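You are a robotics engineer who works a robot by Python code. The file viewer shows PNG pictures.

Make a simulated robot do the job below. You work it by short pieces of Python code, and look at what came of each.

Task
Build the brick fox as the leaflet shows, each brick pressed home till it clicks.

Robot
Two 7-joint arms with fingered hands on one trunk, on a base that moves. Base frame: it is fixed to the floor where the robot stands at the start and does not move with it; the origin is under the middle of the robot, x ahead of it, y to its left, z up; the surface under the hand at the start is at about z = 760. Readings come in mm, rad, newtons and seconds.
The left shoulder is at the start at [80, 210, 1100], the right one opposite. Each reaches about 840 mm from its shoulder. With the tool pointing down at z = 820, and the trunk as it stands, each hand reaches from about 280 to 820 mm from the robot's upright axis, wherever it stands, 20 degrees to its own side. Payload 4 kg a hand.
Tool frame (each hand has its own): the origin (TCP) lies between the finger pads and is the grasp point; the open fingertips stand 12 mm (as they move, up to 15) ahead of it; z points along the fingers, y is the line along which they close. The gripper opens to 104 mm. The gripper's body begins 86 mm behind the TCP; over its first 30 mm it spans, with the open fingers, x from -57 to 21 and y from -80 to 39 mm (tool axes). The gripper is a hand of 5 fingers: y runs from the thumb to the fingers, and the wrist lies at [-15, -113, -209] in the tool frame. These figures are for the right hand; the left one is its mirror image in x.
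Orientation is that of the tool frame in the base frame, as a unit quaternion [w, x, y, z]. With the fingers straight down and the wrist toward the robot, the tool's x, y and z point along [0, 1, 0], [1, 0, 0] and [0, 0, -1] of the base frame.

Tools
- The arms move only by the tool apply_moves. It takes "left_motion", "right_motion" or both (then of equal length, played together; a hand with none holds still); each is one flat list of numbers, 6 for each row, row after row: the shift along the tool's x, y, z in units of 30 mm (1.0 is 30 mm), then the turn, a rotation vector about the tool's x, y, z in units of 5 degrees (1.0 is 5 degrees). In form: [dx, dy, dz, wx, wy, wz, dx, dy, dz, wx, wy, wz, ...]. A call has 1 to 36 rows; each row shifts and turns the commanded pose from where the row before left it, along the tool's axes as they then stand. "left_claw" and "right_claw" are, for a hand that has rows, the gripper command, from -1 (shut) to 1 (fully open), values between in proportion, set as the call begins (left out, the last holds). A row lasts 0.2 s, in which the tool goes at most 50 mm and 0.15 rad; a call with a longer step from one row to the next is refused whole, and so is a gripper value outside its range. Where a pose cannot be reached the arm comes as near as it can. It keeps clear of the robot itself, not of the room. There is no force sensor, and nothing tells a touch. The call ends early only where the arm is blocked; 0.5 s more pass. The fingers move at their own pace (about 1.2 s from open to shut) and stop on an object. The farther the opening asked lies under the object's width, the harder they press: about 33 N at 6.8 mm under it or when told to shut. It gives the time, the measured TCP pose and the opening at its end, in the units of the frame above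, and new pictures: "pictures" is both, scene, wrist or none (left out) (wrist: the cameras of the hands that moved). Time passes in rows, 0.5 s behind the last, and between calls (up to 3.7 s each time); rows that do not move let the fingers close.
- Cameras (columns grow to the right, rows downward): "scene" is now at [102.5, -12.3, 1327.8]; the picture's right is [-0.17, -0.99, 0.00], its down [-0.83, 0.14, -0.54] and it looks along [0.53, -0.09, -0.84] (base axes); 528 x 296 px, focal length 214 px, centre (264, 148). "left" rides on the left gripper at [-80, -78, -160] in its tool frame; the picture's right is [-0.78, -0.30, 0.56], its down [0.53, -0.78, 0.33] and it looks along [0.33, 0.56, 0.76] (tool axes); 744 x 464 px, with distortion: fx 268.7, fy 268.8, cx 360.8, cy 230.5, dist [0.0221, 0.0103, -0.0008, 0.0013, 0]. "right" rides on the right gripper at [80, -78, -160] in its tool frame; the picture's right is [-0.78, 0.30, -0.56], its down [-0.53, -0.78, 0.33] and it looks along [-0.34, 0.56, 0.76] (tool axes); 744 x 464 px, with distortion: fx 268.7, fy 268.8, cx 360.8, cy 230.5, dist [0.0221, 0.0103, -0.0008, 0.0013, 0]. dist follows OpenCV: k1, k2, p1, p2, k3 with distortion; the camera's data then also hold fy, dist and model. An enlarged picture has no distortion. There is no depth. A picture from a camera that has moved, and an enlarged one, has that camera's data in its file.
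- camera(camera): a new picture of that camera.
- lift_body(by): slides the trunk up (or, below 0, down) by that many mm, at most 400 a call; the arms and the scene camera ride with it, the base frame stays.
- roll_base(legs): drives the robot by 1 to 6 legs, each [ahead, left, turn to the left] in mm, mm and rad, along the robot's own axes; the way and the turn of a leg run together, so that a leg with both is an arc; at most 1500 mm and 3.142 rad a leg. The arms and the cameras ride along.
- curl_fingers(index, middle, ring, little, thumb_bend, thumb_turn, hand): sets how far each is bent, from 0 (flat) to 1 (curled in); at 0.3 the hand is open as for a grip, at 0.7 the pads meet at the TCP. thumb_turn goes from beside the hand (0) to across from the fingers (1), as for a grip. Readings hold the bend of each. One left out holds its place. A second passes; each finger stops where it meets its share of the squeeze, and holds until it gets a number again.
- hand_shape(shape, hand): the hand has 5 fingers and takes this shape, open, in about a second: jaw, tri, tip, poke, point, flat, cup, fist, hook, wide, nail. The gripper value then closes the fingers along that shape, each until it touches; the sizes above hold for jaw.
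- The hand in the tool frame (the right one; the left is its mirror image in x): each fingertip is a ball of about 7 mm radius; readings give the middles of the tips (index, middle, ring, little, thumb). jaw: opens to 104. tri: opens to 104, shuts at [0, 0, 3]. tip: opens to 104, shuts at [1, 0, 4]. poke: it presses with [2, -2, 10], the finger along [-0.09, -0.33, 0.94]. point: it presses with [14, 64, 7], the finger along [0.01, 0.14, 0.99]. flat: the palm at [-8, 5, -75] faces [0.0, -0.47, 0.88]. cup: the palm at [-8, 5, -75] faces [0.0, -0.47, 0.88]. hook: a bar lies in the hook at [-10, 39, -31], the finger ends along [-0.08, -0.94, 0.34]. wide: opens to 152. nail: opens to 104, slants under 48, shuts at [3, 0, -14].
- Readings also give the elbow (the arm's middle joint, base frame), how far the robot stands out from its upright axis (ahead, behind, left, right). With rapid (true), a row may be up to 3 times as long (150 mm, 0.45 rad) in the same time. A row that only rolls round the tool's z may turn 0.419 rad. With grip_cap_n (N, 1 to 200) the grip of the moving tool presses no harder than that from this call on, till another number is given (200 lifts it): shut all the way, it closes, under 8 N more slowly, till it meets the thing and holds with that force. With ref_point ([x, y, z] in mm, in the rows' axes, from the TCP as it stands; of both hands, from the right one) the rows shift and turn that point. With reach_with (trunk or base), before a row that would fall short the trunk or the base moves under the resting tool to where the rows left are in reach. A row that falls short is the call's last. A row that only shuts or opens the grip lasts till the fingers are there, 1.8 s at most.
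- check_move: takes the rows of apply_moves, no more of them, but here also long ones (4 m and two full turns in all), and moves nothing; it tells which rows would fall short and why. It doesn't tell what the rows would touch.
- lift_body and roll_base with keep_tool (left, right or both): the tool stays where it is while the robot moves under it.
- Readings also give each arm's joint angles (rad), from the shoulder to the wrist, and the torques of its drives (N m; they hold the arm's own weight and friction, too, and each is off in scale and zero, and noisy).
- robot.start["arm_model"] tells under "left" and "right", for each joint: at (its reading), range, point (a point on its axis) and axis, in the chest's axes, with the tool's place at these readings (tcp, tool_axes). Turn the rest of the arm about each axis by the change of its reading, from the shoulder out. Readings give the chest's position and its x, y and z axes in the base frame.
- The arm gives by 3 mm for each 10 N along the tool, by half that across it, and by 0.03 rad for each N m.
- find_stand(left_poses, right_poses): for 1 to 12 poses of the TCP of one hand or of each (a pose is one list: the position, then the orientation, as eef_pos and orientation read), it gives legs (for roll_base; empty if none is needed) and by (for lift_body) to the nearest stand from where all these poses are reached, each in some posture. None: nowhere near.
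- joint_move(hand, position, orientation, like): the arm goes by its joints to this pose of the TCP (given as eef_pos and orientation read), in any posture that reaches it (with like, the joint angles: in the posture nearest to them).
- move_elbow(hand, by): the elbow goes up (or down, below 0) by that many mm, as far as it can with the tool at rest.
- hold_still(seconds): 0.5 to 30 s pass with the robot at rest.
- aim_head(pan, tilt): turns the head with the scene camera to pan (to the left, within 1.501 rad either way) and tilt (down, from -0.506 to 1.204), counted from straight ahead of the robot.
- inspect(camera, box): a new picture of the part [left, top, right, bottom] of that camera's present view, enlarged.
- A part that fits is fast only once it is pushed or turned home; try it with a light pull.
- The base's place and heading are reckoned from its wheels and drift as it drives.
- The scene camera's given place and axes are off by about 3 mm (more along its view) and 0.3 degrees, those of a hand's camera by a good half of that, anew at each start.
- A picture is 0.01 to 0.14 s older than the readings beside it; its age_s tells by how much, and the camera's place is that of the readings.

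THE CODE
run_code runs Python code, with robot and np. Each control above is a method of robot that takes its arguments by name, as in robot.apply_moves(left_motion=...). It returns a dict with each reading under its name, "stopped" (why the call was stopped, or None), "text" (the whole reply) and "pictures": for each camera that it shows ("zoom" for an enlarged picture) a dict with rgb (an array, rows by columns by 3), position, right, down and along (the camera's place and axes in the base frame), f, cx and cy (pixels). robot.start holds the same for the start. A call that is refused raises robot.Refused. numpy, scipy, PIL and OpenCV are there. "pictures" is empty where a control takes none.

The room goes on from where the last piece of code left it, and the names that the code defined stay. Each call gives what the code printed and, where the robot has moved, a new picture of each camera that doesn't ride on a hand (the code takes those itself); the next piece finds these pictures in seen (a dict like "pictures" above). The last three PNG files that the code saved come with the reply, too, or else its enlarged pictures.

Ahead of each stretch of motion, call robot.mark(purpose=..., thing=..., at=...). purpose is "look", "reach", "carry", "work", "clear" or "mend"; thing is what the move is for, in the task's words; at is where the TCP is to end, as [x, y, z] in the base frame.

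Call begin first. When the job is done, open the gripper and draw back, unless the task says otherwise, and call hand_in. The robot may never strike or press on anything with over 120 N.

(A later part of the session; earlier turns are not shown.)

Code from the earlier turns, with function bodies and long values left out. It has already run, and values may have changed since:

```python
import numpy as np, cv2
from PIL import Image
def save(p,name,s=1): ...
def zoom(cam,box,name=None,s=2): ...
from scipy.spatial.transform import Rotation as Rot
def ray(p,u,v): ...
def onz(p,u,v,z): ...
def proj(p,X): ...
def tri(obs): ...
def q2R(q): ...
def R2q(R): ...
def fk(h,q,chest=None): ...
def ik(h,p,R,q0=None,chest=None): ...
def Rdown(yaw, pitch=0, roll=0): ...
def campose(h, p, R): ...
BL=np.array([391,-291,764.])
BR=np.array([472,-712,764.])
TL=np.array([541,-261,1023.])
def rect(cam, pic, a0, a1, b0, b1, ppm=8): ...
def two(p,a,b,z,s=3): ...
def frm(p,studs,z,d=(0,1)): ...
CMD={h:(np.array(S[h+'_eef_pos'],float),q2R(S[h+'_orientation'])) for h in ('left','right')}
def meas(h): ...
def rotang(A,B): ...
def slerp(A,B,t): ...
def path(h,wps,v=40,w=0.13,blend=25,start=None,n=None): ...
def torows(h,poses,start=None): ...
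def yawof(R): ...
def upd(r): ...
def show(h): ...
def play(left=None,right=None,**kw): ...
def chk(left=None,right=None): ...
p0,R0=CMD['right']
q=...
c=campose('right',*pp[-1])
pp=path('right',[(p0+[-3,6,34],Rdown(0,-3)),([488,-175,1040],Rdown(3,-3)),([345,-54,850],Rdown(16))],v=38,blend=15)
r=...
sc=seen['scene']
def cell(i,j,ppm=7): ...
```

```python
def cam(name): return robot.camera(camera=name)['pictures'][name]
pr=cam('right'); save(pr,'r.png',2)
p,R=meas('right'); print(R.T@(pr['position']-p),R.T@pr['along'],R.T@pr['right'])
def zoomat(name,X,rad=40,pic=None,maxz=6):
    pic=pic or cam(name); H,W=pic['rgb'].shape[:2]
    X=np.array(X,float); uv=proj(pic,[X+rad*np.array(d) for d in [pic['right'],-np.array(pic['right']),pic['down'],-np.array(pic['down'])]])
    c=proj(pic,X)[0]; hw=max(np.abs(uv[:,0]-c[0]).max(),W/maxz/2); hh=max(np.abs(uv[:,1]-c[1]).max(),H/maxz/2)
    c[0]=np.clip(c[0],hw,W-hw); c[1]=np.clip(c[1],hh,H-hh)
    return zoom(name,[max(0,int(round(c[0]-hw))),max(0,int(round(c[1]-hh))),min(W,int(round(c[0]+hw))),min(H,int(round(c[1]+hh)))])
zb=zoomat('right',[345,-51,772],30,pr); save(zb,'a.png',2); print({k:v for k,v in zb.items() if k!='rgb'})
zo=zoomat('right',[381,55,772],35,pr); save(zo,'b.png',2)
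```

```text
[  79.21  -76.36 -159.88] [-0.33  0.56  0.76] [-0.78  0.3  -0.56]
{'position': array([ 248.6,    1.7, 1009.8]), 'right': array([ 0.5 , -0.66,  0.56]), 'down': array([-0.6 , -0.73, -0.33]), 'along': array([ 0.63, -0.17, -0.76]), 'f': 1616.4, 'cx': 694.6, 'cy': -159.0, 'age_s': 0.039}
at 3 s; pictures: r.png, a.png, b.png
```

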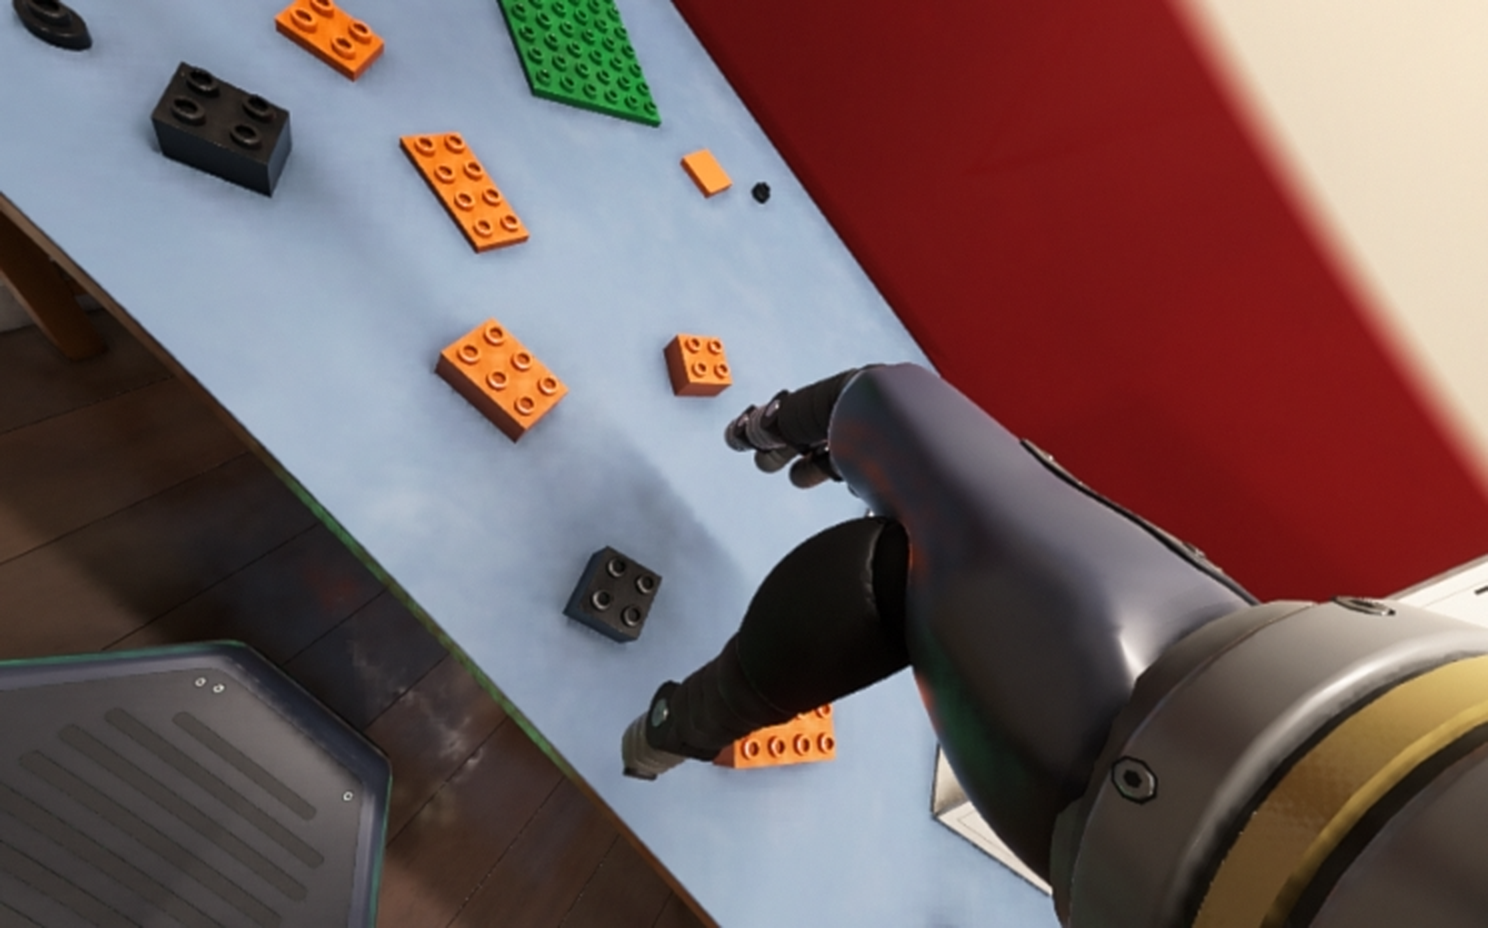

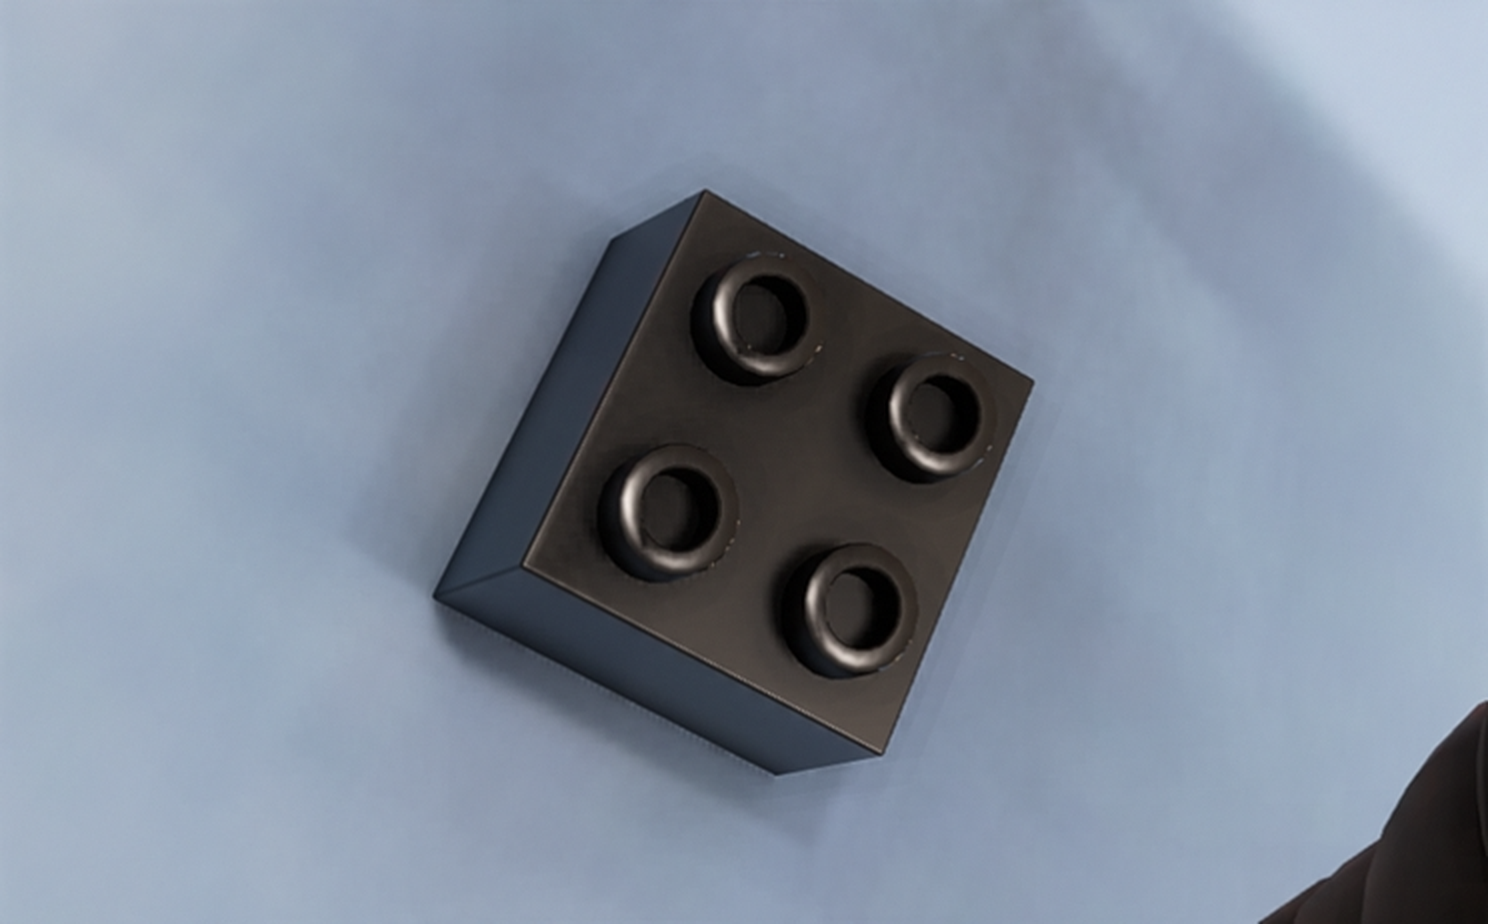

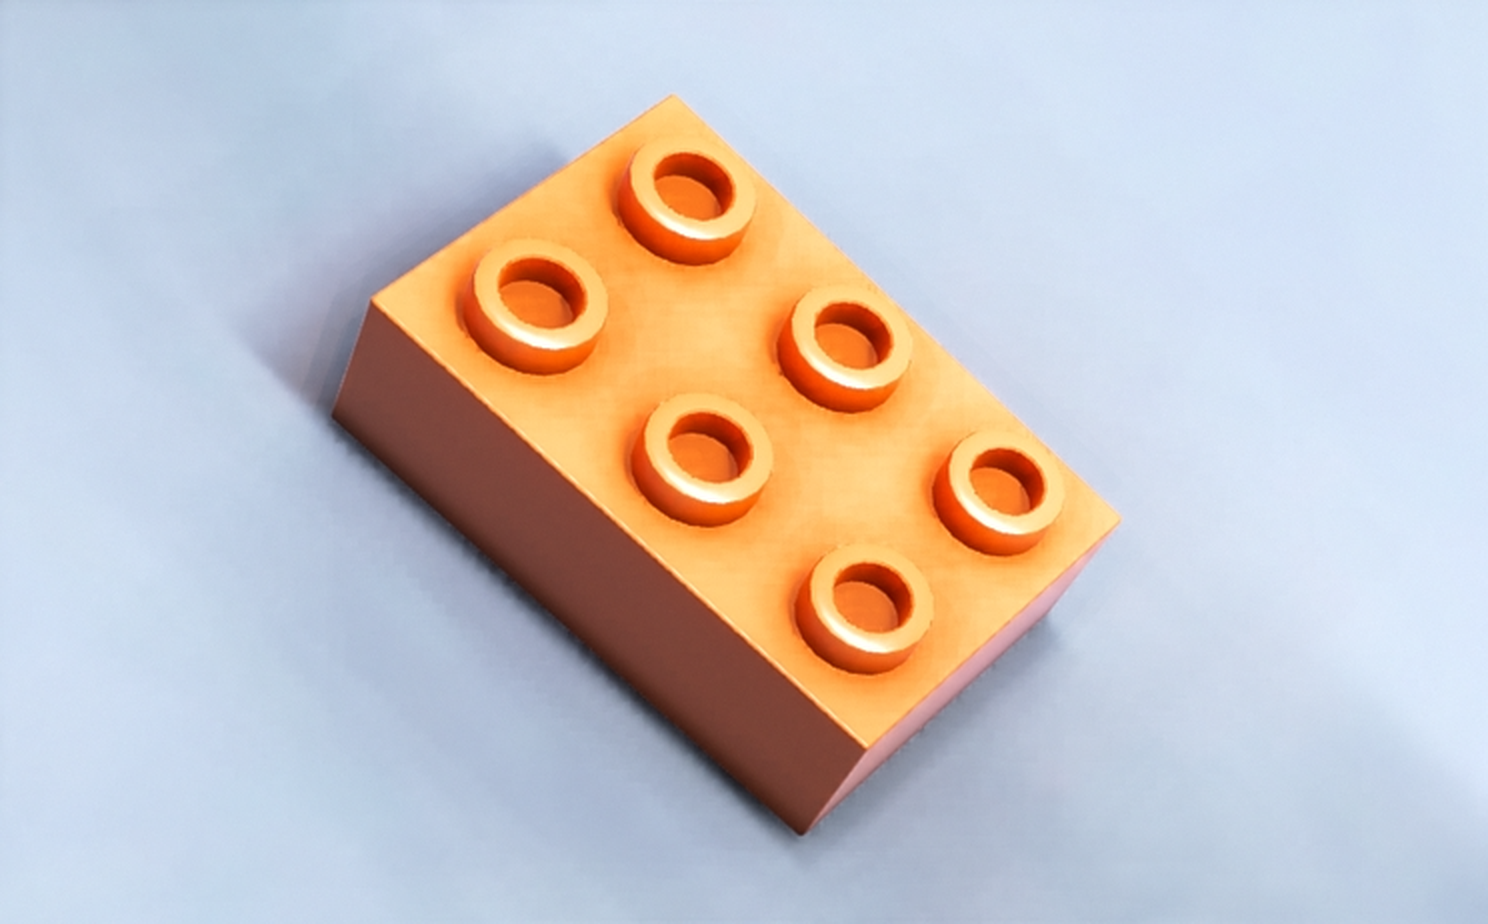

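```python
from scipy.ndimage import map_coordinates, gaussian_filter
G=dict(gap=0.1,hb=19.2,hp=6.4,rs=4.75,ri=3.0,hs=3.6,lip=4.0)
def part(nx,ny,kind='brick',g=None):
    """origin: middle of the bottom face, x along nx. slopes fall toward +x"""
    g=g or G; a=nx*8-g['gap']; b=ny*8-g['gap']; h=g['hb'] if kind in('brick','slope') else g.get('hbase',6.4) if kind=='base' else g['hp']
    if kind=='slope': prof=[(-a,0),(a,0),(a,g['lip']),(-a+16-g['gap'],h),(-a,h)]
    else: prof=[(-a,0),(a,0),(a,h),(-a,h)]
    studs=[] if kind=='tile' else [((i-(nx-1)/2)*16,(j-(ny-1)/2)*16) for i in range(1 if kind=='slope' else nx) for j in range(ny)]
    P=[];T=[];K=[];planes=[];cyl=[]
    def seg(A,B,k,step=1.5):
        A=np.array(A,float);B=np.array(B,float);L=np.linalg.norm(B-A);n=max(2,int(L/step))
        for t in np.linspace(0.9/L,1-0.9/L,n): P.append(A+(B-A)*t);T.append((B-A)/L);K.append(k)
    def circ(x,y,zz,r,k,n=14):
        for t in np.arange(n)*2*np.pi/n: P.append([x+r*np.cos(t),y+r*np.sin(t),zz]);T.append([-np.sin(t),np.cos(t),0]);K.append(k)
    if kind=='round':
        circ(0,0,0,a,0,40);circ(0,0,h,a,1,40);cyl.append((0,0,0,h,a))
    else:
        m=len(prof)
        for i in range(m):
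            (x0,z0),(x1,z1_)=prof[i],prof[(i+1)%m]
            k=0 if z0==z1_==0 else 2 if x0==x1 else 1
            for s in(-b,b): seg((x0,s,z0),(x1,s,z1_),k)
            seg((x0,-b,z0),(x0,b,z0),0 if z0==0 else 1)
            n=np.array([z1_-z0,0,-(x1-x0)]);n/=np.linalg.norm(n);planes.append(np.r_[n,n@[x0,0,z0]])
        planes+=[np.array([0,1,0,b]),np.array([0,-1,0,b])]
    nn=8 if kind=='base' else 16
    for x,y in studs:
        circ(x,y,h+g['hs'],g['ri'],3,nn);circ(x,y,h,g['rs'],4,nn);cyl.append((x,y,h,h+g['hs'],g['rs']))
    return dict(P=np.array(P,float),T=np.array(T,float),K=np.array(K),planes=np.array(planes),cyl=cyl,h=h,a=a,b=b,kind=kind,nx=nx,ny=ny,studs=studs)
def hidden(m,pose,X,o,eps=0.08):
    p,R=pose; x=(X-p)@R; d=(o-p)@R-x; hid=np.zeros(len(X),bool)
    if len(m['planes']):
        N=m['planes'][:,:3]; c=m['planes'][:,3]-eps
        num=c[None]-x@N.T; den=d@N.T
        with np.errstate(divide='ignore',invalid='ignore'): t=num/den
        t0=np.max(np.where(den<0,t,-np.inf),1); t1=np.min(np.where(den>0,t,np.inf),1)
        hid|=(np.maximum(t0,0)<np.minimum(t1,1))
    for cx,cy,za,zb_,r in m['cyl']:
        q=x[:,:2]-[cx,cy]; A=(d[:,:2]**2).sum(1); B=(q*d[:,:2]).sum(1); C=(q**2).sum(1)-(r-eps)**2; D=B*B-A*C; s=np.sqrt(np.maximum(D,0))
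        ta=(za+eps*0.3-x[:,2])/d[:,2]; tb=(zb_-eps-x[:,2])/d[:,2]
        hid|=(D>0)&(np.maximum(np.maximum((-B-s)/A,np.minimum(ta,tb)),0)<np.minimum((-B+s)/A,np.maximum(ta,tb)))
    return hid
def prep(pic):
    if 'sm' not in pic:
        im=np.sqrt(pic['rgb'].astype(np.float32)+8)*16; pic['sm']=gaussian_filter(im,(0.8,0.8,0))
    return pic['sm']
def visible(pic,objs,i,occ=()):
    m,(p,R)=objs[i]; X=p+m['P']@R.T; ok=np.ones(len(X),bool); o=np.array(pic['position'])
    uv=proj(pic,X);H,W=pic['rgb'].shape[:2]
    ok&=(uv[:,0]>4)&(uv[:,0]<W-5)&(uv[:,1]>4)&(uv[:,1]<H-5)&((X-o)@pic['along']>20)
    for mm,ps in list(objs)+list(occ):
        if ok.any(): ok[ok]&=~hidden(mm,ps,X[ok],o)
    if pic.get('mask') is not None:
        ii=np.where(ok)[0]; ok[ii]=pic['mask'][uv[ii,1].astype(int),uv[ii,0].astype(int)]==0
    return ok
def search(pic,X,T,rng):
    im=prep(pic); uv=proj(pic,X); t=proj(pic,X+0.1*T)-uv; t/=np.linalg.norm(t,axis=1)[:,None]+1e-9; n=np.stack([-t[:,1],t[:,0]],1)
    s=np.arange(-rng-1,rng+1.01,0.5); pr_=0
    for e in(-1.5,0,1.5):
        Q=uv[:,None]+n[:,None]*s[None,:,None]+e*t[:,None]
        pr_=pr_+np.stack([map_coordinates(im[...,c],[Q[...,1]-0.5,Q[...,0]-0.5],order=1,mode='nearest') for c in range(3)],-1)/3
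    g=np.linalg.norm(pr_[:,2:]-pr_[:,:-2],axis=-1); s=s[1:-1]
    pk=(g[:,1:-1]>=g[:,2:])&(g[:,1:-1]>=g[:,:-2])
    scv=np.where(pk,np.minimum(g[:,1:-1],18+0.15*g[:,1:-1])*np.exp(-0.5*(s[1:-1]/(rng*0.8))**2),0); j=scv.argmax(1)+1; r=np.arange(len(X))
    a,b,c=g[r,j-1],g[r,j],g[r,j+1]; off=s[j]+0.5*np.clip(0.5*(a-c)/np.minimum(a-2*b+c,-1e-6),-1,1)
    w=np.where(scv.max(1)>0,np.clip((b-2.5)/8,0,1),0)
    return uv+n*off[:,None],n,w
KW={0:0.8,1:1,2:1,3:0.8,4:0.35}
def fit(pics,objs,dof='xyt',rngs=(10,7,5,3,2,2),occ=(),prior=None,verbose=True,pivot=None):
    """objs: [(model,(p,R))] moved as one rigid body. dof of x y z, a b (tilts), t (yaw)"""
    if isinstance(pics,dict): pics=[pics]
    idx=['xyzabt'.index(c) for c in dof]; piv=np.array(objs[0][1][0] if pivot is None else pivot,float); x6=np.zeros(6)
    def mv(x6): 
        Q=Rot.from_rotvec(np.radians(x6[3:])).as_matrix(); return [(m,(piv+x6[:3]+Q@(p-piv),Q@R)) for m,(p,R) in objs]
    for rng in rngs:
        cur=mv(x6); D=[]
        for pic in pics:
            X0=[];Xc=[];Tc=[];kw=[]
            for i,(m,(p,R)) in enumerate(cur):
                ok=visible(pic,cur,i,occ); p0_,R0_=objs[i][1]
                X0.append(p0_+m['P'][ok]@R0_.T);Xc.append(p+m['P'][ok]@R.T);Tc.append(m['T'][ok]@R.T);kw.append([KW[k] for k in m['K'][ok]])
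            X0=np.vstack(X0)
            if len(X0)<3: continue
            q,n,w=search(pic,np.vstack(Xc),np.vstack(Tc),rng); D.append((pic,X0,q,n,w*np.concatenate(kw)))
        def res(v,raw=False):
            y=x6.copy();y[idx]=v;Q=Rot.from_rotvec(np.radians(y[3:])).as_matrix()
            r=[((proj(pic,piv+y[:3]+(X0-piv)@Q.T)-q)*n).sum(1) for pic,X0,q,n,w in D]
            return np.concatenate(r)
        W=np.concatenate([d[4] for d in D]); v=x6[idx].copy()
        for it in range(5):
            r=res(v); J=np.stack([(res(v+1e-3*e)-r)/1e-3 for e in np.eye(len(v))],1)
            c=max(0.6,rng*0.3); w=W/(1+(r/c)**2)
            A=J.T@(J*w[:,None]); b=J.T@(w*r)
            if prior:
                pw=np.array([1/prior.get(ch,1e3)**2 for ch in dof]); A=A+np.diag(pw); b=b+pw*v
            v=v-np.linalg.solve(A+1e-6*np.eye(len(v)),b)
        x6[idx]=v
    r=res(v); inl=(np.abs(r)<1)&(W>0.2)
    if verbose: print(' fit d=',x6,'n',len(r),'inl %.2f'%inl.mean(),'rms %.2f'%np.sqrt(np.mean(r[inl]**2)),'sd',np.sqrt(np.diag(np.linalg.inv(A+1e-6*np.eye(len(v)))))*0.6)
    fit.score=(W/(1+(r/0.6)**2)).sum()/len(r); fit.x=x6; fit.A=A
    return mv(x6)
def Rz(d): return Rot.from_euler('z',d,degrees=True).as_matrix()
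def pose(x,y,zz,yaw): return (np.array([x,y,zz],float),Rz(yaw))
def pstr(ps): 
    p,R=ps; return f"{p} yaw {np.degrees(np.arctan2(R[1,0],R[0,0])):.2f} up {np.degrees(R[:2,2])}"
def over(pic,objs,name=None,s=2,occ=(),cols=((0,255,0),)):
    im=cv2.resize(pic['rgb'],None,fx=s,fy=s,interpolation=cv2.INTER_CUBIC)
    for i,(m,(p,R)) in enumerate(objs):
        ok=visible(pic,objs,i,occ)
        for u,v in proj(pic,p+m['P'][ok]@R.T) if ok.any() else []: cv2.circle(im,(int(u*s*16-8),int(v*s*16-8)),22,cols[i%len(cols)],-1,cv2.LINE_AA,4)
    if name: Image.fromarray(im).save(name)
    return im
o=fit(zb,[(part(2,2),pose(344.9,-51.5,760,106.2))],'xyt',rngs=(25,18,10,7,5)); o=fit(zb,o,'xyzt'); print(pstr(o[0][1])); ob=fit(zb,o,'xyzabt'); print(pstr(ob[0][1])); over(zb,ob,'a.png')
o=fit(zo,[(part(3,2),pose(381,55.6,760,93.4))],'xyt',rngs=(25,18,10,7,5)); o=fit(zo,o,'xyzt'); print(pstr(o[0][1])); oo=fit(zo,o,'xyzabt'); print(pstr(oo[0][1])); over(zo,oo,'b.png');
```

```text
fit d= [ 0.09 -1.45  0.    0.    0.   -0.55] n 262 inl 0.52 rms 0.60 sd [0.01 0.01 0.05]
 fit d= [ 1.21 -0.71 -3.33  0.    0.    0.07] n 262 inl 0.81 rms 0.50 sd [0.05 0.03 0.12 0.05]
[346.2  -53.66 756.67] yaw 105.71 up [0. 0.]
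 fit d= [-0.14  0.1   0.04  0.34  0.48 -0.09] n 262 inl 0.75 rms 0.29 sd [0.05 0.03 0.11 0.08 0.07 0.05]
[346.06 -53.55 756.71] yaw 105.62 up [ 0.48 -0.34]
 fit d= [ 0.64 -0.5   0.    0.    0.    0.44] n 340 inl 0.64 rms 0.52 sd [0.01 0.01 0.03]
 fit d= [ 0.66  0.24 -1.29  0.    0.    0.08] n 340 inl 0.75 rms 0.53 sd [0.05 0.02 0.1  0.04]
[382.3   55.34 758.71] yaw 93.93 up [0. 0.]
 fit d= [ 0.17  0.25 -0.4   0.54  0.09  0.21] n 340 inl 0.74 rms 0.52 sd [0.07 0.03 0.1  0.08 0.08 0.05]
[382.48  55.59 758.31] yaw 94.13 up [ 0.09 -0.53]
at 3 s; pictures: a.png, b.png
```

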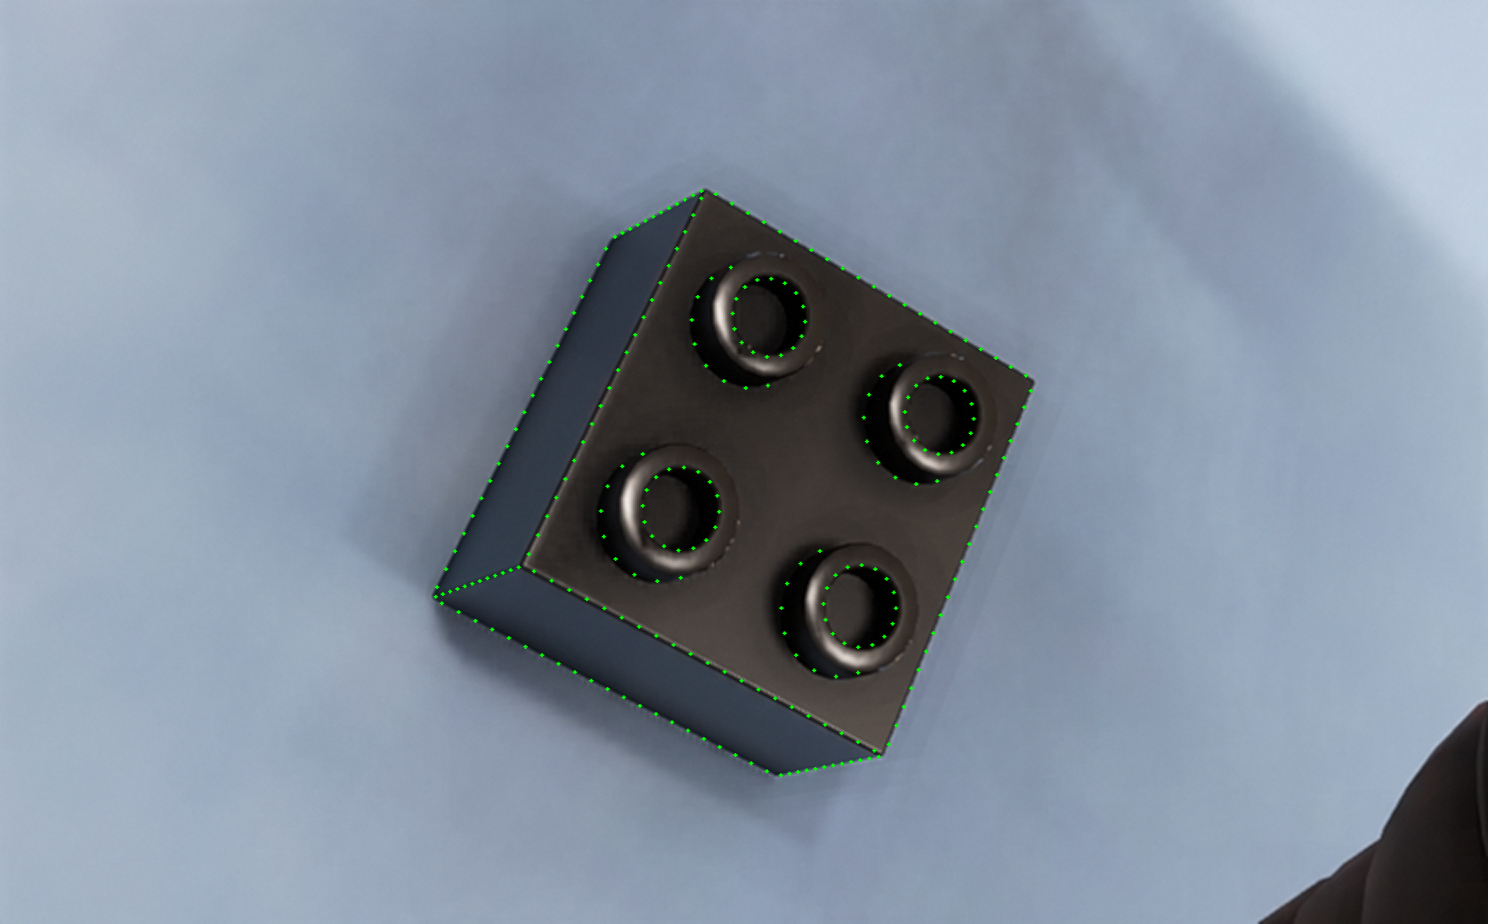

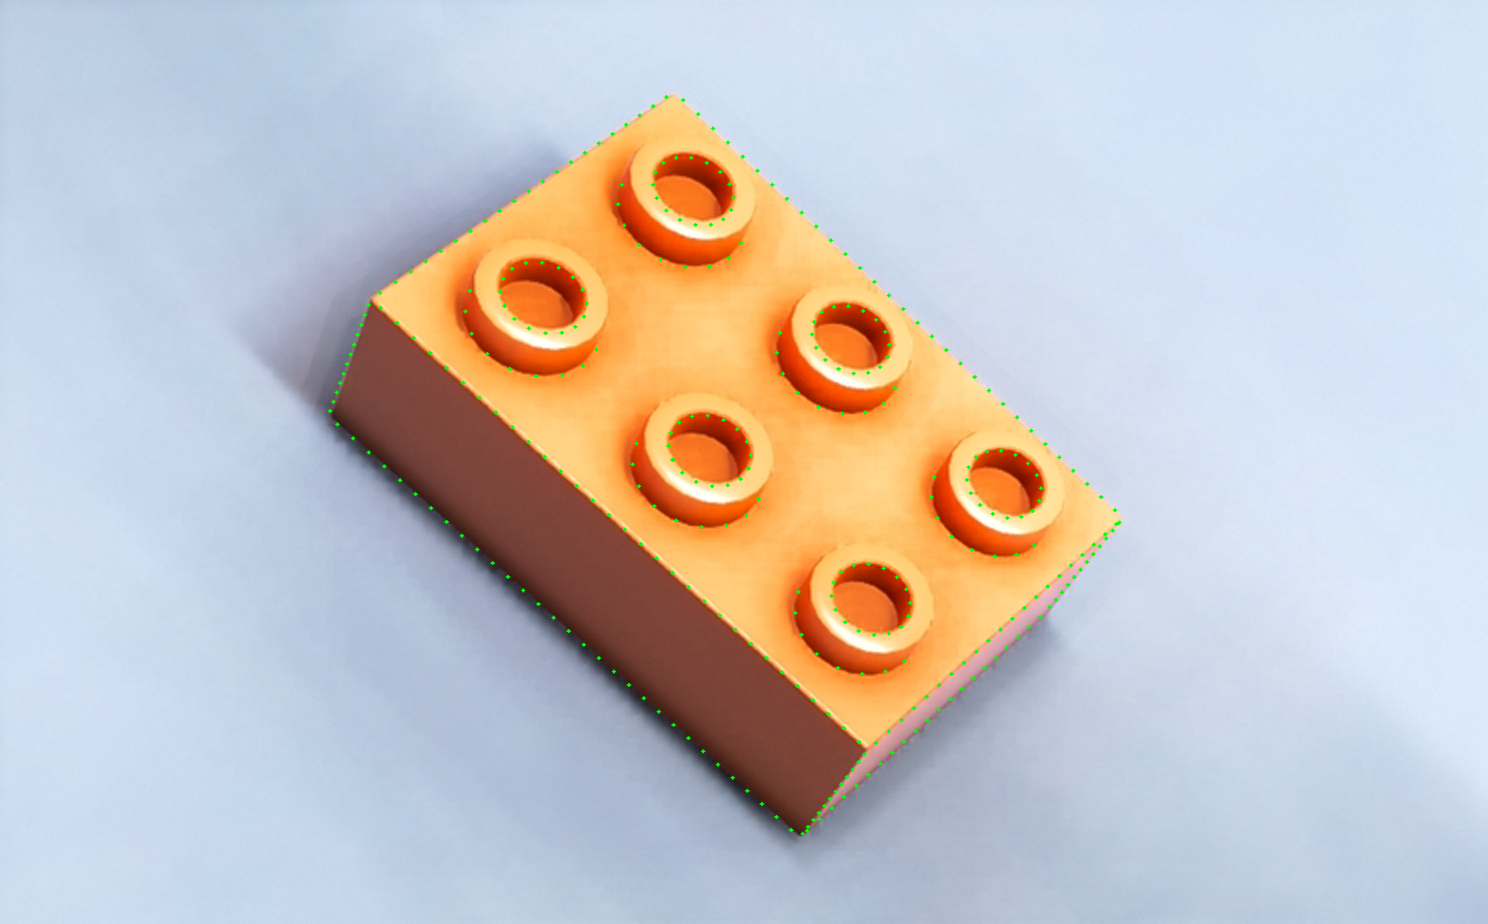

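```python
zp=zoomat('right',[446.6,147,765],45,pr); zB=zoomat('right',[483,0,772],30,pr); zA=zoomat('right',[370,193,772],30,pr)
sets=[[zb,(2,2,'brick'),ob[0][1]],[zo,(3,2,'brick'),oo[0][1]],[zp,(4,2,'plate'),pose(446.6,146.9,759,80.7)],[zB,(2,2,'brick'),pose(483.3,0,759,146.6)],[zA,(2,2,'brick'),pose(370.2,193.6,759,124.9)]]
for s_ in sets[2:]:
    o=fit(s_[0],[(part(*s_[1]),s_[2])],'xyt',rngs=(25,18,10,7,5)); s_[2]=fit(s_[0],o,'xyzabt')[0][1]
def total(g,keep=False):
    t=0
    for s_ in sets:
        o=fit(s_[0],[(part(*s_[1],g=g),s_[2])],'xyzabt',rngs=(4,3,2,2),verbose=False); t+=fit.score
        if keep: s_[2]=o[0][1]
    return t
for rep in range(2):
    for k,vals in [('hs',np.arange(3.4,4.9,0.2)),('gap',[0,0.1,0.15,0.2,0.25,0.3,0.4]),('ri',[2.8,2.9,3.0,3.1,3.2]),('rs',[4.5,4.6,4.7,4.8,4.9]),('hb',[18.6,18.9,19.2,19.5]),('hp',[6,6.2,6.4,6.6])]:
        sc_=[total(dict(G,**{k:v})) for v in vals]; G[k]=float(vals[int(np.argmax(sc_))]); total(G,True)
        if rep: print(k,np.array(vals),np.array(sc_))
print(G)
for s_ in sets: print(pstr(s_[2]))
over(zo,[(part(*sets[1][1]),sets[1][2])],'a.png');over(zp,[(part(*sets[2][1]),sets[2][2])],'b.png');
```

```text
fit d= [ 2.07  0.24  0.    0.    0.   -0.37] n 401 inl 0.74 rms 0.58 sd [0.01 0.01 0.03]
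 fit d= [-0.29 -0.1   0.18  0.23  0.5   0.11] n 401 inl 0.73 rms 0.50 sd [0.18 0.13 0.22 0.08 0.1  0.06]
 fit d= [ 2.37 -1.68  0.    0.    0.   -2.41] n 259 inl 0.78 rms 0.57 sd [0.02 0.01 0.06]
 fit d= [ 1.73  0.01 -1.83  0.09 -0.29  0.03] n 259 inl 0.80 rms 0.35 sd [0.17 0.03 0.16 0.09 0.1  0.07]
 fit d= [1.71 1.34 0.   0.   0.   2.81] n 258 inl 0.50 rms 0.52 sd [0.01 0.01 0.04]
 fit d= [ 0.67  1.07 -1.4   0.29 -0.07 -0.05] n 258 inl 0.71 rms 0.36 sd [0.05 0.08 0.09 0.06 0.06 0.04]
Traceback (most recent call last):
  File "code14", line 14, in <module>
    sc_=[total(dict(G,**{k:v})) for v in vals]; G[k]=float(vals[int(np.argmax(sc_))]); total(G,True)
         ~~~~~^^^^^^^^^^^^^^^^^
  File "code14", line 9, in total
    o=fit(s_[0],[(part(*s_[1],g=g),s_[2])],'xyzabt',rngs=(4,3,2,2),verbose=False); t+=fit.score
                  ~~~~^^^^^^^^^^^^
  File "code13", line 25, in part
    n=np.array([z1_-z0,0,-(x1-x0)]);n/=np.linalg.norm(n);planes.append(np.r_[n,n@[x0,0,z0]])
                                    ^^^^^^^^^^^^^^^^^^^^
numpy._core._exceptions._UFuncOutputCastingError: Cannot cast ufunc 'divide' output from dtype('float64') to dtype('int64') with casting rule 'same_kind'
at 3 s; pictures: 033_zoom.png, 034_zoom.png, 035_zoom.png
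```

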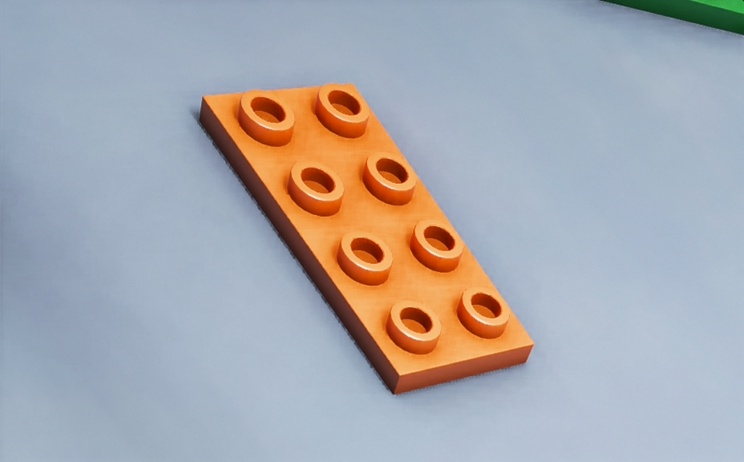

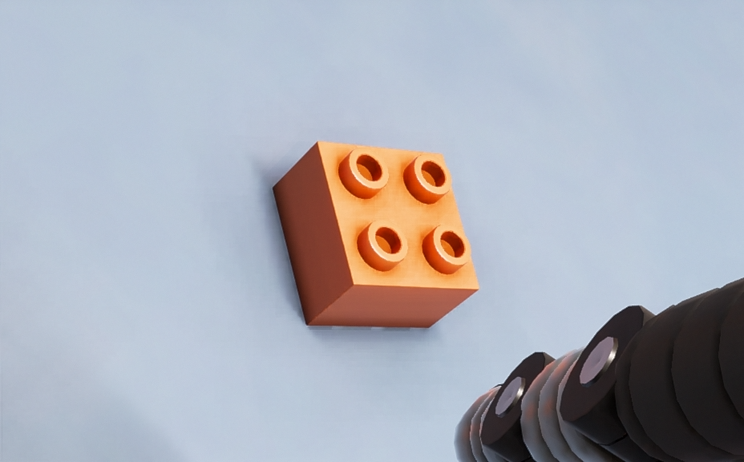

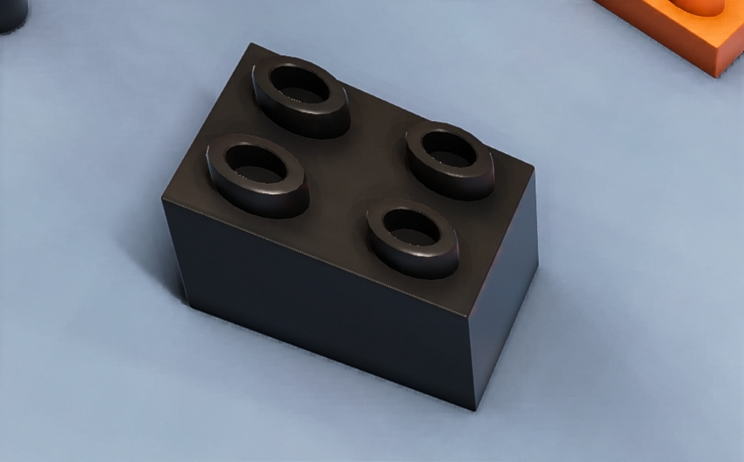

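```python
G['hs']=4.4
for rep in range(2):
    for k,vals in [('hs',np.arange(3.8,5.1,0.2)),('gap',[0.,0.1,0.15,0.2,0.25,0.3,0.4]),('ri',[2.8,2.9,3.0,3.1,3.2]),('rs',[4.5,4.6,4.7,4.8,4.9]),('hb',[18.6,18.9,19.2,19.5]),('hp',[6.,6.2,6.4,6.6])]:
        sc_=[total(dict(G,**{k:float(v)})) for v in vals]; G[k]=float(vals[int(np.argmax(sc_))]); total(G,True)
        if rep: print(k,np.array(vals),np.array(sc_))
print(G)
for s_ in sets: print(pstr(s_[2]))
over(zo,[(part(*sets[1][1]),sets[1][2])],'a.png');over(zp,[(part(*sets[2][1]),sets[2][2])],'b.png');
```

```text
hs [3.8 4.  4.2 4.4 4.6 4.8 5. ] [2.79 3.05 3.28 3.08 2.77 2.64 2.61]
gap [0.   0.1  0.15 0.2  0.25 0.3  0.4 ] [2.86 3.08 3.19 3.28 3.34 3.32 3.19]
ri [2.8 2.9 3.  3.1 3.2] [3.   3.34 3.15 2.84 2.68]
rs [4.5 4.6 4.7 4.8 4.9] [3.27 3.33 3.34 3.27 3.22]
hb [18.6 18.9 19.2 19.5] [3.24 3.34 3.24 3.12]
hp [6.  6.2 6.4 6.6] [3.34 3.33 3.29 3.29]
{'gap': 0.25, 'hb': 18.9, 'hp': 6.0, 'rs': 4.7, 'ri': 2.9, 'hs': 4.2, 'lip': 4.0}
[345.1  -53.   759.26] yaw 105.65 up [ 0.51 -0.38]
[381.45  55.13 760.3 ] yaw 94.04 up [ 0.01 -0.34]
[447.47 146.26 760.67] yaw 80.31 up [ 0.02 -0.1 ]
[484.87  -1.63 759.87] yaw 144.21 up [-0.17 -0.09]
[371.28 193.99 760.24] yaw 127.68 up [-0.03 -0.14]
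at 3 s; pictures: a.png, b.png
```

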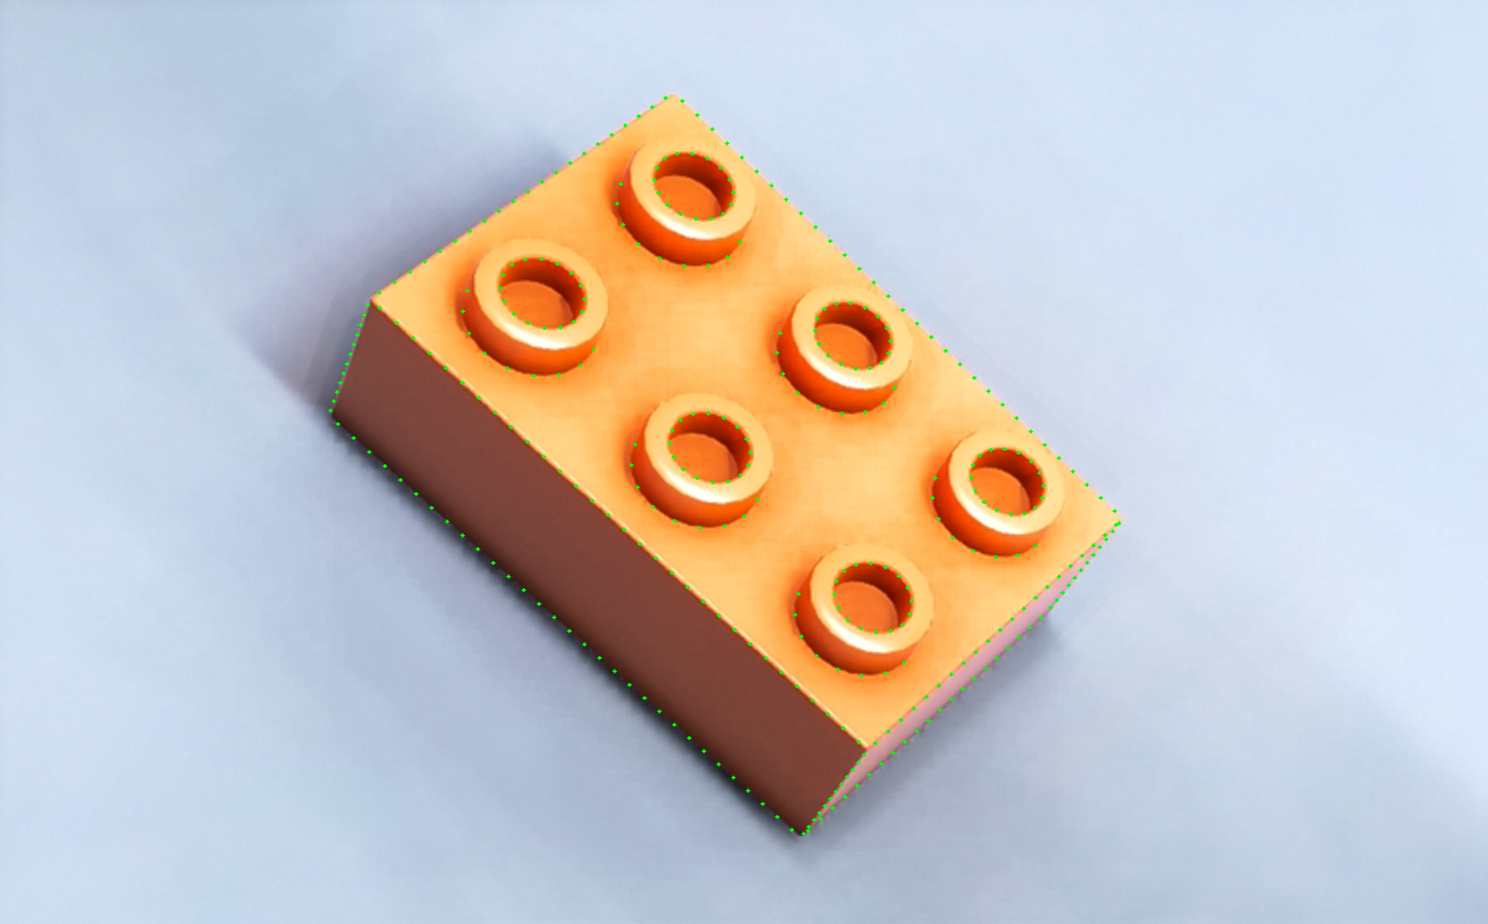

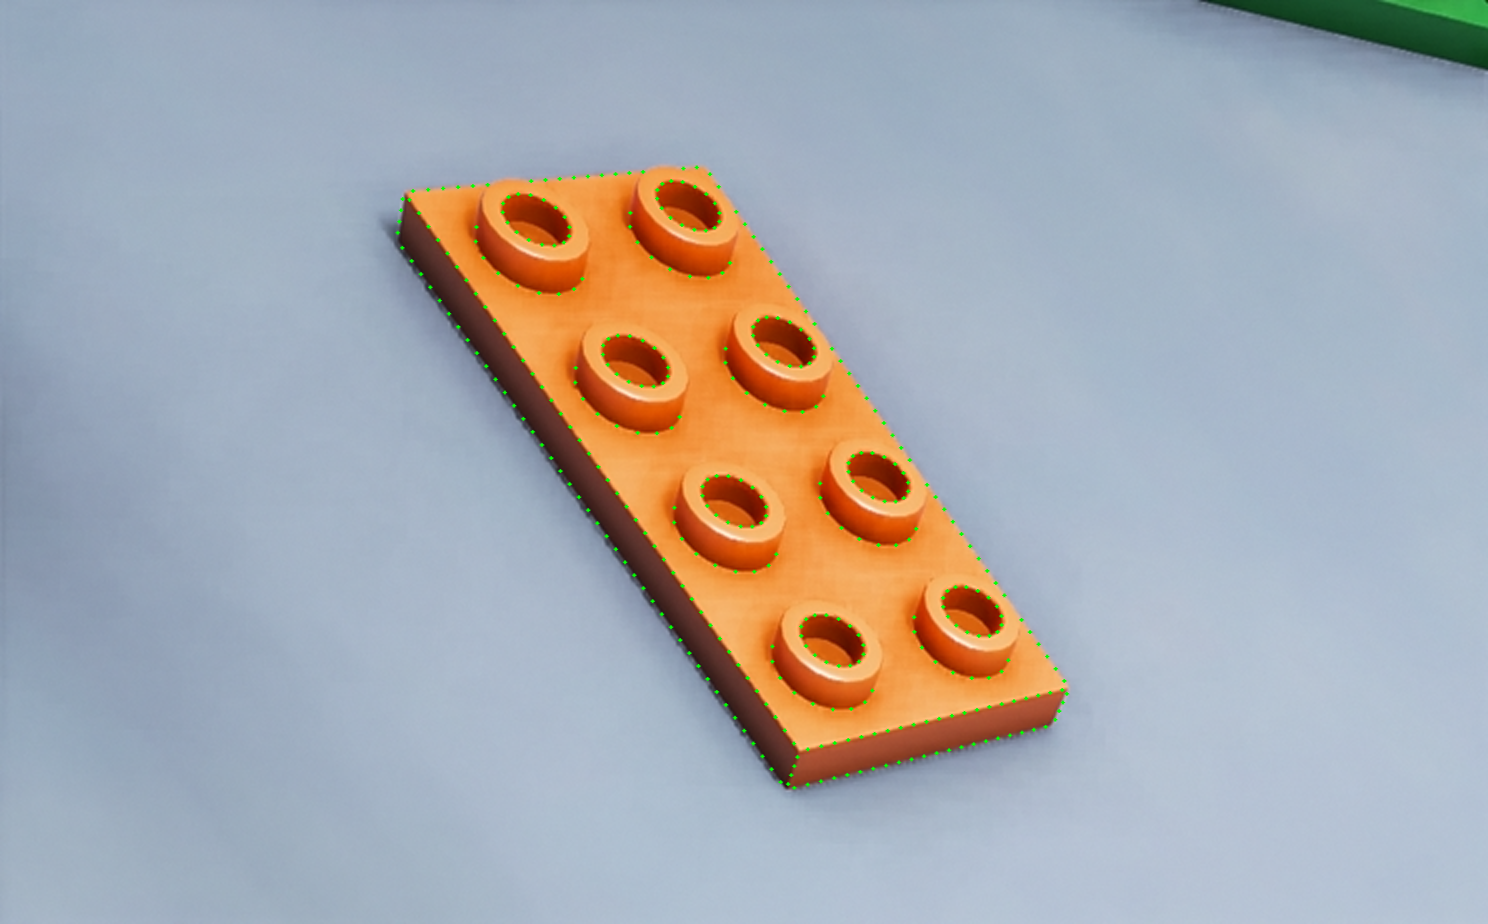

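```python
G.update(gap=0.25,hb=19.2,hp=6.4,rs=4.7,ri=2.9,hs=4.2,lip=4.5)
_part=part
def part(nx,ny,kind='brick',g=None):
    m=_part(nx,ny,kind,g); m['P'][np.abs(m['P'][:,2])<1e-6,2]=0.3; return m
PT={
'white22':[(2,2,'brick'),pose(606,438,760,128)],'wplateA':[(6,2,'plate'),pose(439.2,427.1,760,47.4)],'orangeA':[(2,2,'brick'),pose(450.9,319.6,760,141.8)],
'oplate22':[(2,2,'plate'),pose(450.2,236.3,760,113.9)],'oplate24':[(4,2,'plate'),pose(447,146.5,760,80.4)],'blackA':[(2,2,'brick'),pose(371,194,760,127.7)],
'o23':[(3,2,'brick'),pose(381.4,55.2,760,94)],'orangeB':[(2,2,'brick'),pose(484.5,-1.3,760,144.2)],'blackB':[(2,2,'brick'),pose(345,-53,760,105.6)],
'o24':[(4,2,'brick'),pose(355.9,-159.7,760,127.7)],'orangeC':[(2,2,'brick'),pose(329.7,-324.3,760,129.1)],'wplateB':[(6,2,'plate'),pose(488.7,-174,760,2.5)],
'otile':[(2,2,'tile'),pose(631.5,100.5,760,84)],'btile':[(2,1,'tile'),pose(541.6,427.4,760,-13.3)],'slopeA':[(2,1,'slope'),pose(351.6,350.3,760,-101.7)],
'wslope':[(2,2,'slope'),pose(531.4,-91,760,180.5)],'eyeA':[(1,1,'round'),pose(356.3,245.4,760,0)],'eyeB':[(1,1,'round'),pose(671.5,67.3,760,0)],
'base':[(12,6,'base'),pose(624.5,251.3,760,-117.2)]}
MOD={k:part(*v[0]) for k,v in PT.items()}
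def coarse(pic,objs,span=6,step=1.0,occ=(),yaws=(0,),dirs=None):
    """grid search of a shift in the plane, on gradient across the edges"""
    im=prep(pic)
    if 'gx' not in pic: pic['gx']=gaussian_filter(im,(0.7,0.7,0),order=(0,1,0)); pic['gy']=gaussian_filter(im,(0.7,0.7,0),order=(1,0,0))
    X=[];T=[];W=[]
    for i,(m,(p,R)) in enumerate(objs):
        ok=visible(pic,objs,i,occ); X.append(p+m['P'][ok]@R.T);T.append(m['T'][ok]@R.T);W.append([KW[k] for k in m['K'][ok]])
    X=np.vstack(X);T=np.vstack(T);W=np.concatenate(W); piv=objs[0][1][0]; H,Wd=im.shape[:2]; best=(-1,)
    e1,e2=(np.array([1.,0,0]),np.array([0,1.,0])) if dirs is None else dirs
    g=np.arange(-span,span+1e-6,step)
    for ya in yaws:
        Q=Rz(ya); X1=piv+(X-piv)@Q.T; uv=proj(pic,X1); t=proj(pic,X1+0.1*T@Q.T)-uv; t/=np.linalg.norm(t,axis=1)[:,None]+1e-9
        du=proj(pic,X1+e1)-uv; dv=proj(pic,X1+e2)-uv
        for a in g:
            q=uv[None]+a*du[None]+g[:,None,None]*dv[None]
            u=np.clip(q[...,0].astype(int),0,Wd-1);v=np.clip(q[...,1].astype(int),0,H-1)
            s=np.linalg.norm(-t[None,:,1,None]*pic['gx'][v,u]+t[None,:,0,None]*pic['gy'][v,u],axis=-1)
            s=(np.minimum(s,8)*W).sum(1); j=s.argmax()
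            if s[j]>best[0]: best=(s[j],a*e1+g[j]*e2,ya)
    Q=Rz(best[2]); return [(m,(piv+best[1]+Q@(p-piv),Q@R)) for m,(p,R) in objs]
def locate(name,camn,pic=None,dof='xyt',span=5,keep=True,yaws=(-4,-2,0,2,4),occ=()):
    m=MOD[name]; ps=PT[name][1]; zz=zoomat(camn,ps[0]+[0,0,m['h']/2],np.hypot(m['a'],m['b'])+10,pic)
    d=dof.replace('t','') if m['kind']=='round' else dof
    o=coarse(zz,[(m,ps)],span,0.5,occ,yaws if m['kind']!='round' else (0,)); o=fit(zz,o,d,rngs=(6,4,3,2,2),verbose=False,occ=occ)
    print(name,camn,pstr(o[0][1]),'score %.2f'%fit.score)
    if keep: PT[name][1]=o[0][1]
    return zz,o
def crop(zz,o,sz=300):
    im=over(zz,o); uv=np.vstack([proj(zz,p+m['P']@R.T) for m,(p,R) in o])*2; c=(uv.max(0)+uv.min(0))/2; h=(uv.max(0)-uv.min(0)).max()/2*1.15
    M=np.array([[sz/2/h,0,sz/2-c[0]*sz/2/h],[0,sz/2/h,sz/2-c[1]*sz/2/h]]); return cv2.warpAffine(im,M,(sz,sz),flags=cv2.INTER_AREA)
def sheet(ims,name,n=4):
    ims=ims+[np.zeros_like(ims[0])]*((-len(ims))%n); Image.fromarray(np.vstack([np.hstack(ims[i:i+n]) for i in range(0,len(ims),n)])).save(name)
pl=cam('left'); ims=[]
for k in ['wplateA','oplate22','oplate24','blackA','o23','orangeB','otile','wslope','eyeA','eyeB']:
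    ims.append(crop(*locate(k,'left',pl),380))
sheet(ims,'a.png')
ims=[]
for k in ['white22','wplateA','orangeA','btile','slopeA','oplate22','blackA','otile']:
    ims.append(crop(*locate(k,'scene',sc,keep=k in('white22','orangeA','btile','slopeA')),380))
sheet(ims,'b.png')
locate('base','scene',sc,yaws=(-1,0,1))
zz,o=locate('base','left',pl,yaws=(-1,0,1)); o=fit(zz,o,'xyzt'); print(pstr(o[0][1])); over(zz,o,'c.png');
```

```text
wplateA left [437.29 426.84 760.  ] yaw 47.08 up [0. 0.] score 0.65
oplate22 left [448.08 235.26 760.  ] yaw 114.88 up [0. 0.] score 0.67
oplate24 left [444.63 145.58 760.  ] yaw 80.47 up [0. 0.] score 0.45
blackA left [367.99 192.9  760.  ] yaw 127.73 up [0. 0.] score 0.51
o23 left [378.51  54.09 760.  ] yaw 94.02 up [0. 0.] score 0.43
orangeB left [481.73  -2.32 760.  ] yaw 144.08 up [0. 0.] score 0.55
otile left [630.29  99.38 760.  ] yaw 86.97 up [0. 0.] score 0.84
wslope left [530.14 -94.19 760.  ] yaw 179.95 up [0. 0.] score 0.46
eyeA left [353.65 246.06 760.  ] yaw 0.00 up [0. 0.] score 0.63
eyeB left [673.54  65.93 760.  ] yaw 0.00 up [0. 0.] score 0.54
white22 scene [606.09 438.05 760.  ] yaw 130.32 up [0. 0.] score 0.68
wplateA scene [439.44 427.31 760.  ] yaw 47.14 up [0. 0.] score 0.60
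orangeA scene [450.7  319.57 760.  ] yaw 139.89 up [0. 0.] score 0.58
btile scene [541.38 428.81 760.  ] yaw -13.74 up [0. 0.] score 0.64
slopeA scene [352.59 349.91 760.  ] yaw -99.81 up [0. 0.] score 0.57
oplate22 scene [450.1  236.29 760.  ] yaw 114.94 up [0. 0.] score 0.61
blackA scene [370.33 193.98 760.  ] yaw 127.54 up [0. 0.] score 0.59
otile scene [631.27 101.   760.  ] yaw 87.20 up [0. 0.] score 0.81
base scene [625.58 252.76 760.  ] yaw -117.57 up [0. 0.] score 0.48
base left [624.04 251.54 760.  ] yaw -117.56 up [0. 0.] score 0.65
 fit d= [ 0.23  0.13 -0.54  0.    0.    0.  ] n 1470 inl 0.98 rms 0.26 sd [0.04 0.02 0.08 0.01]
[624.27 251.67 759.46] yaw -117.56 up [0. 0.]
at 3 s; pictures: a.png, b.png, c.png
```

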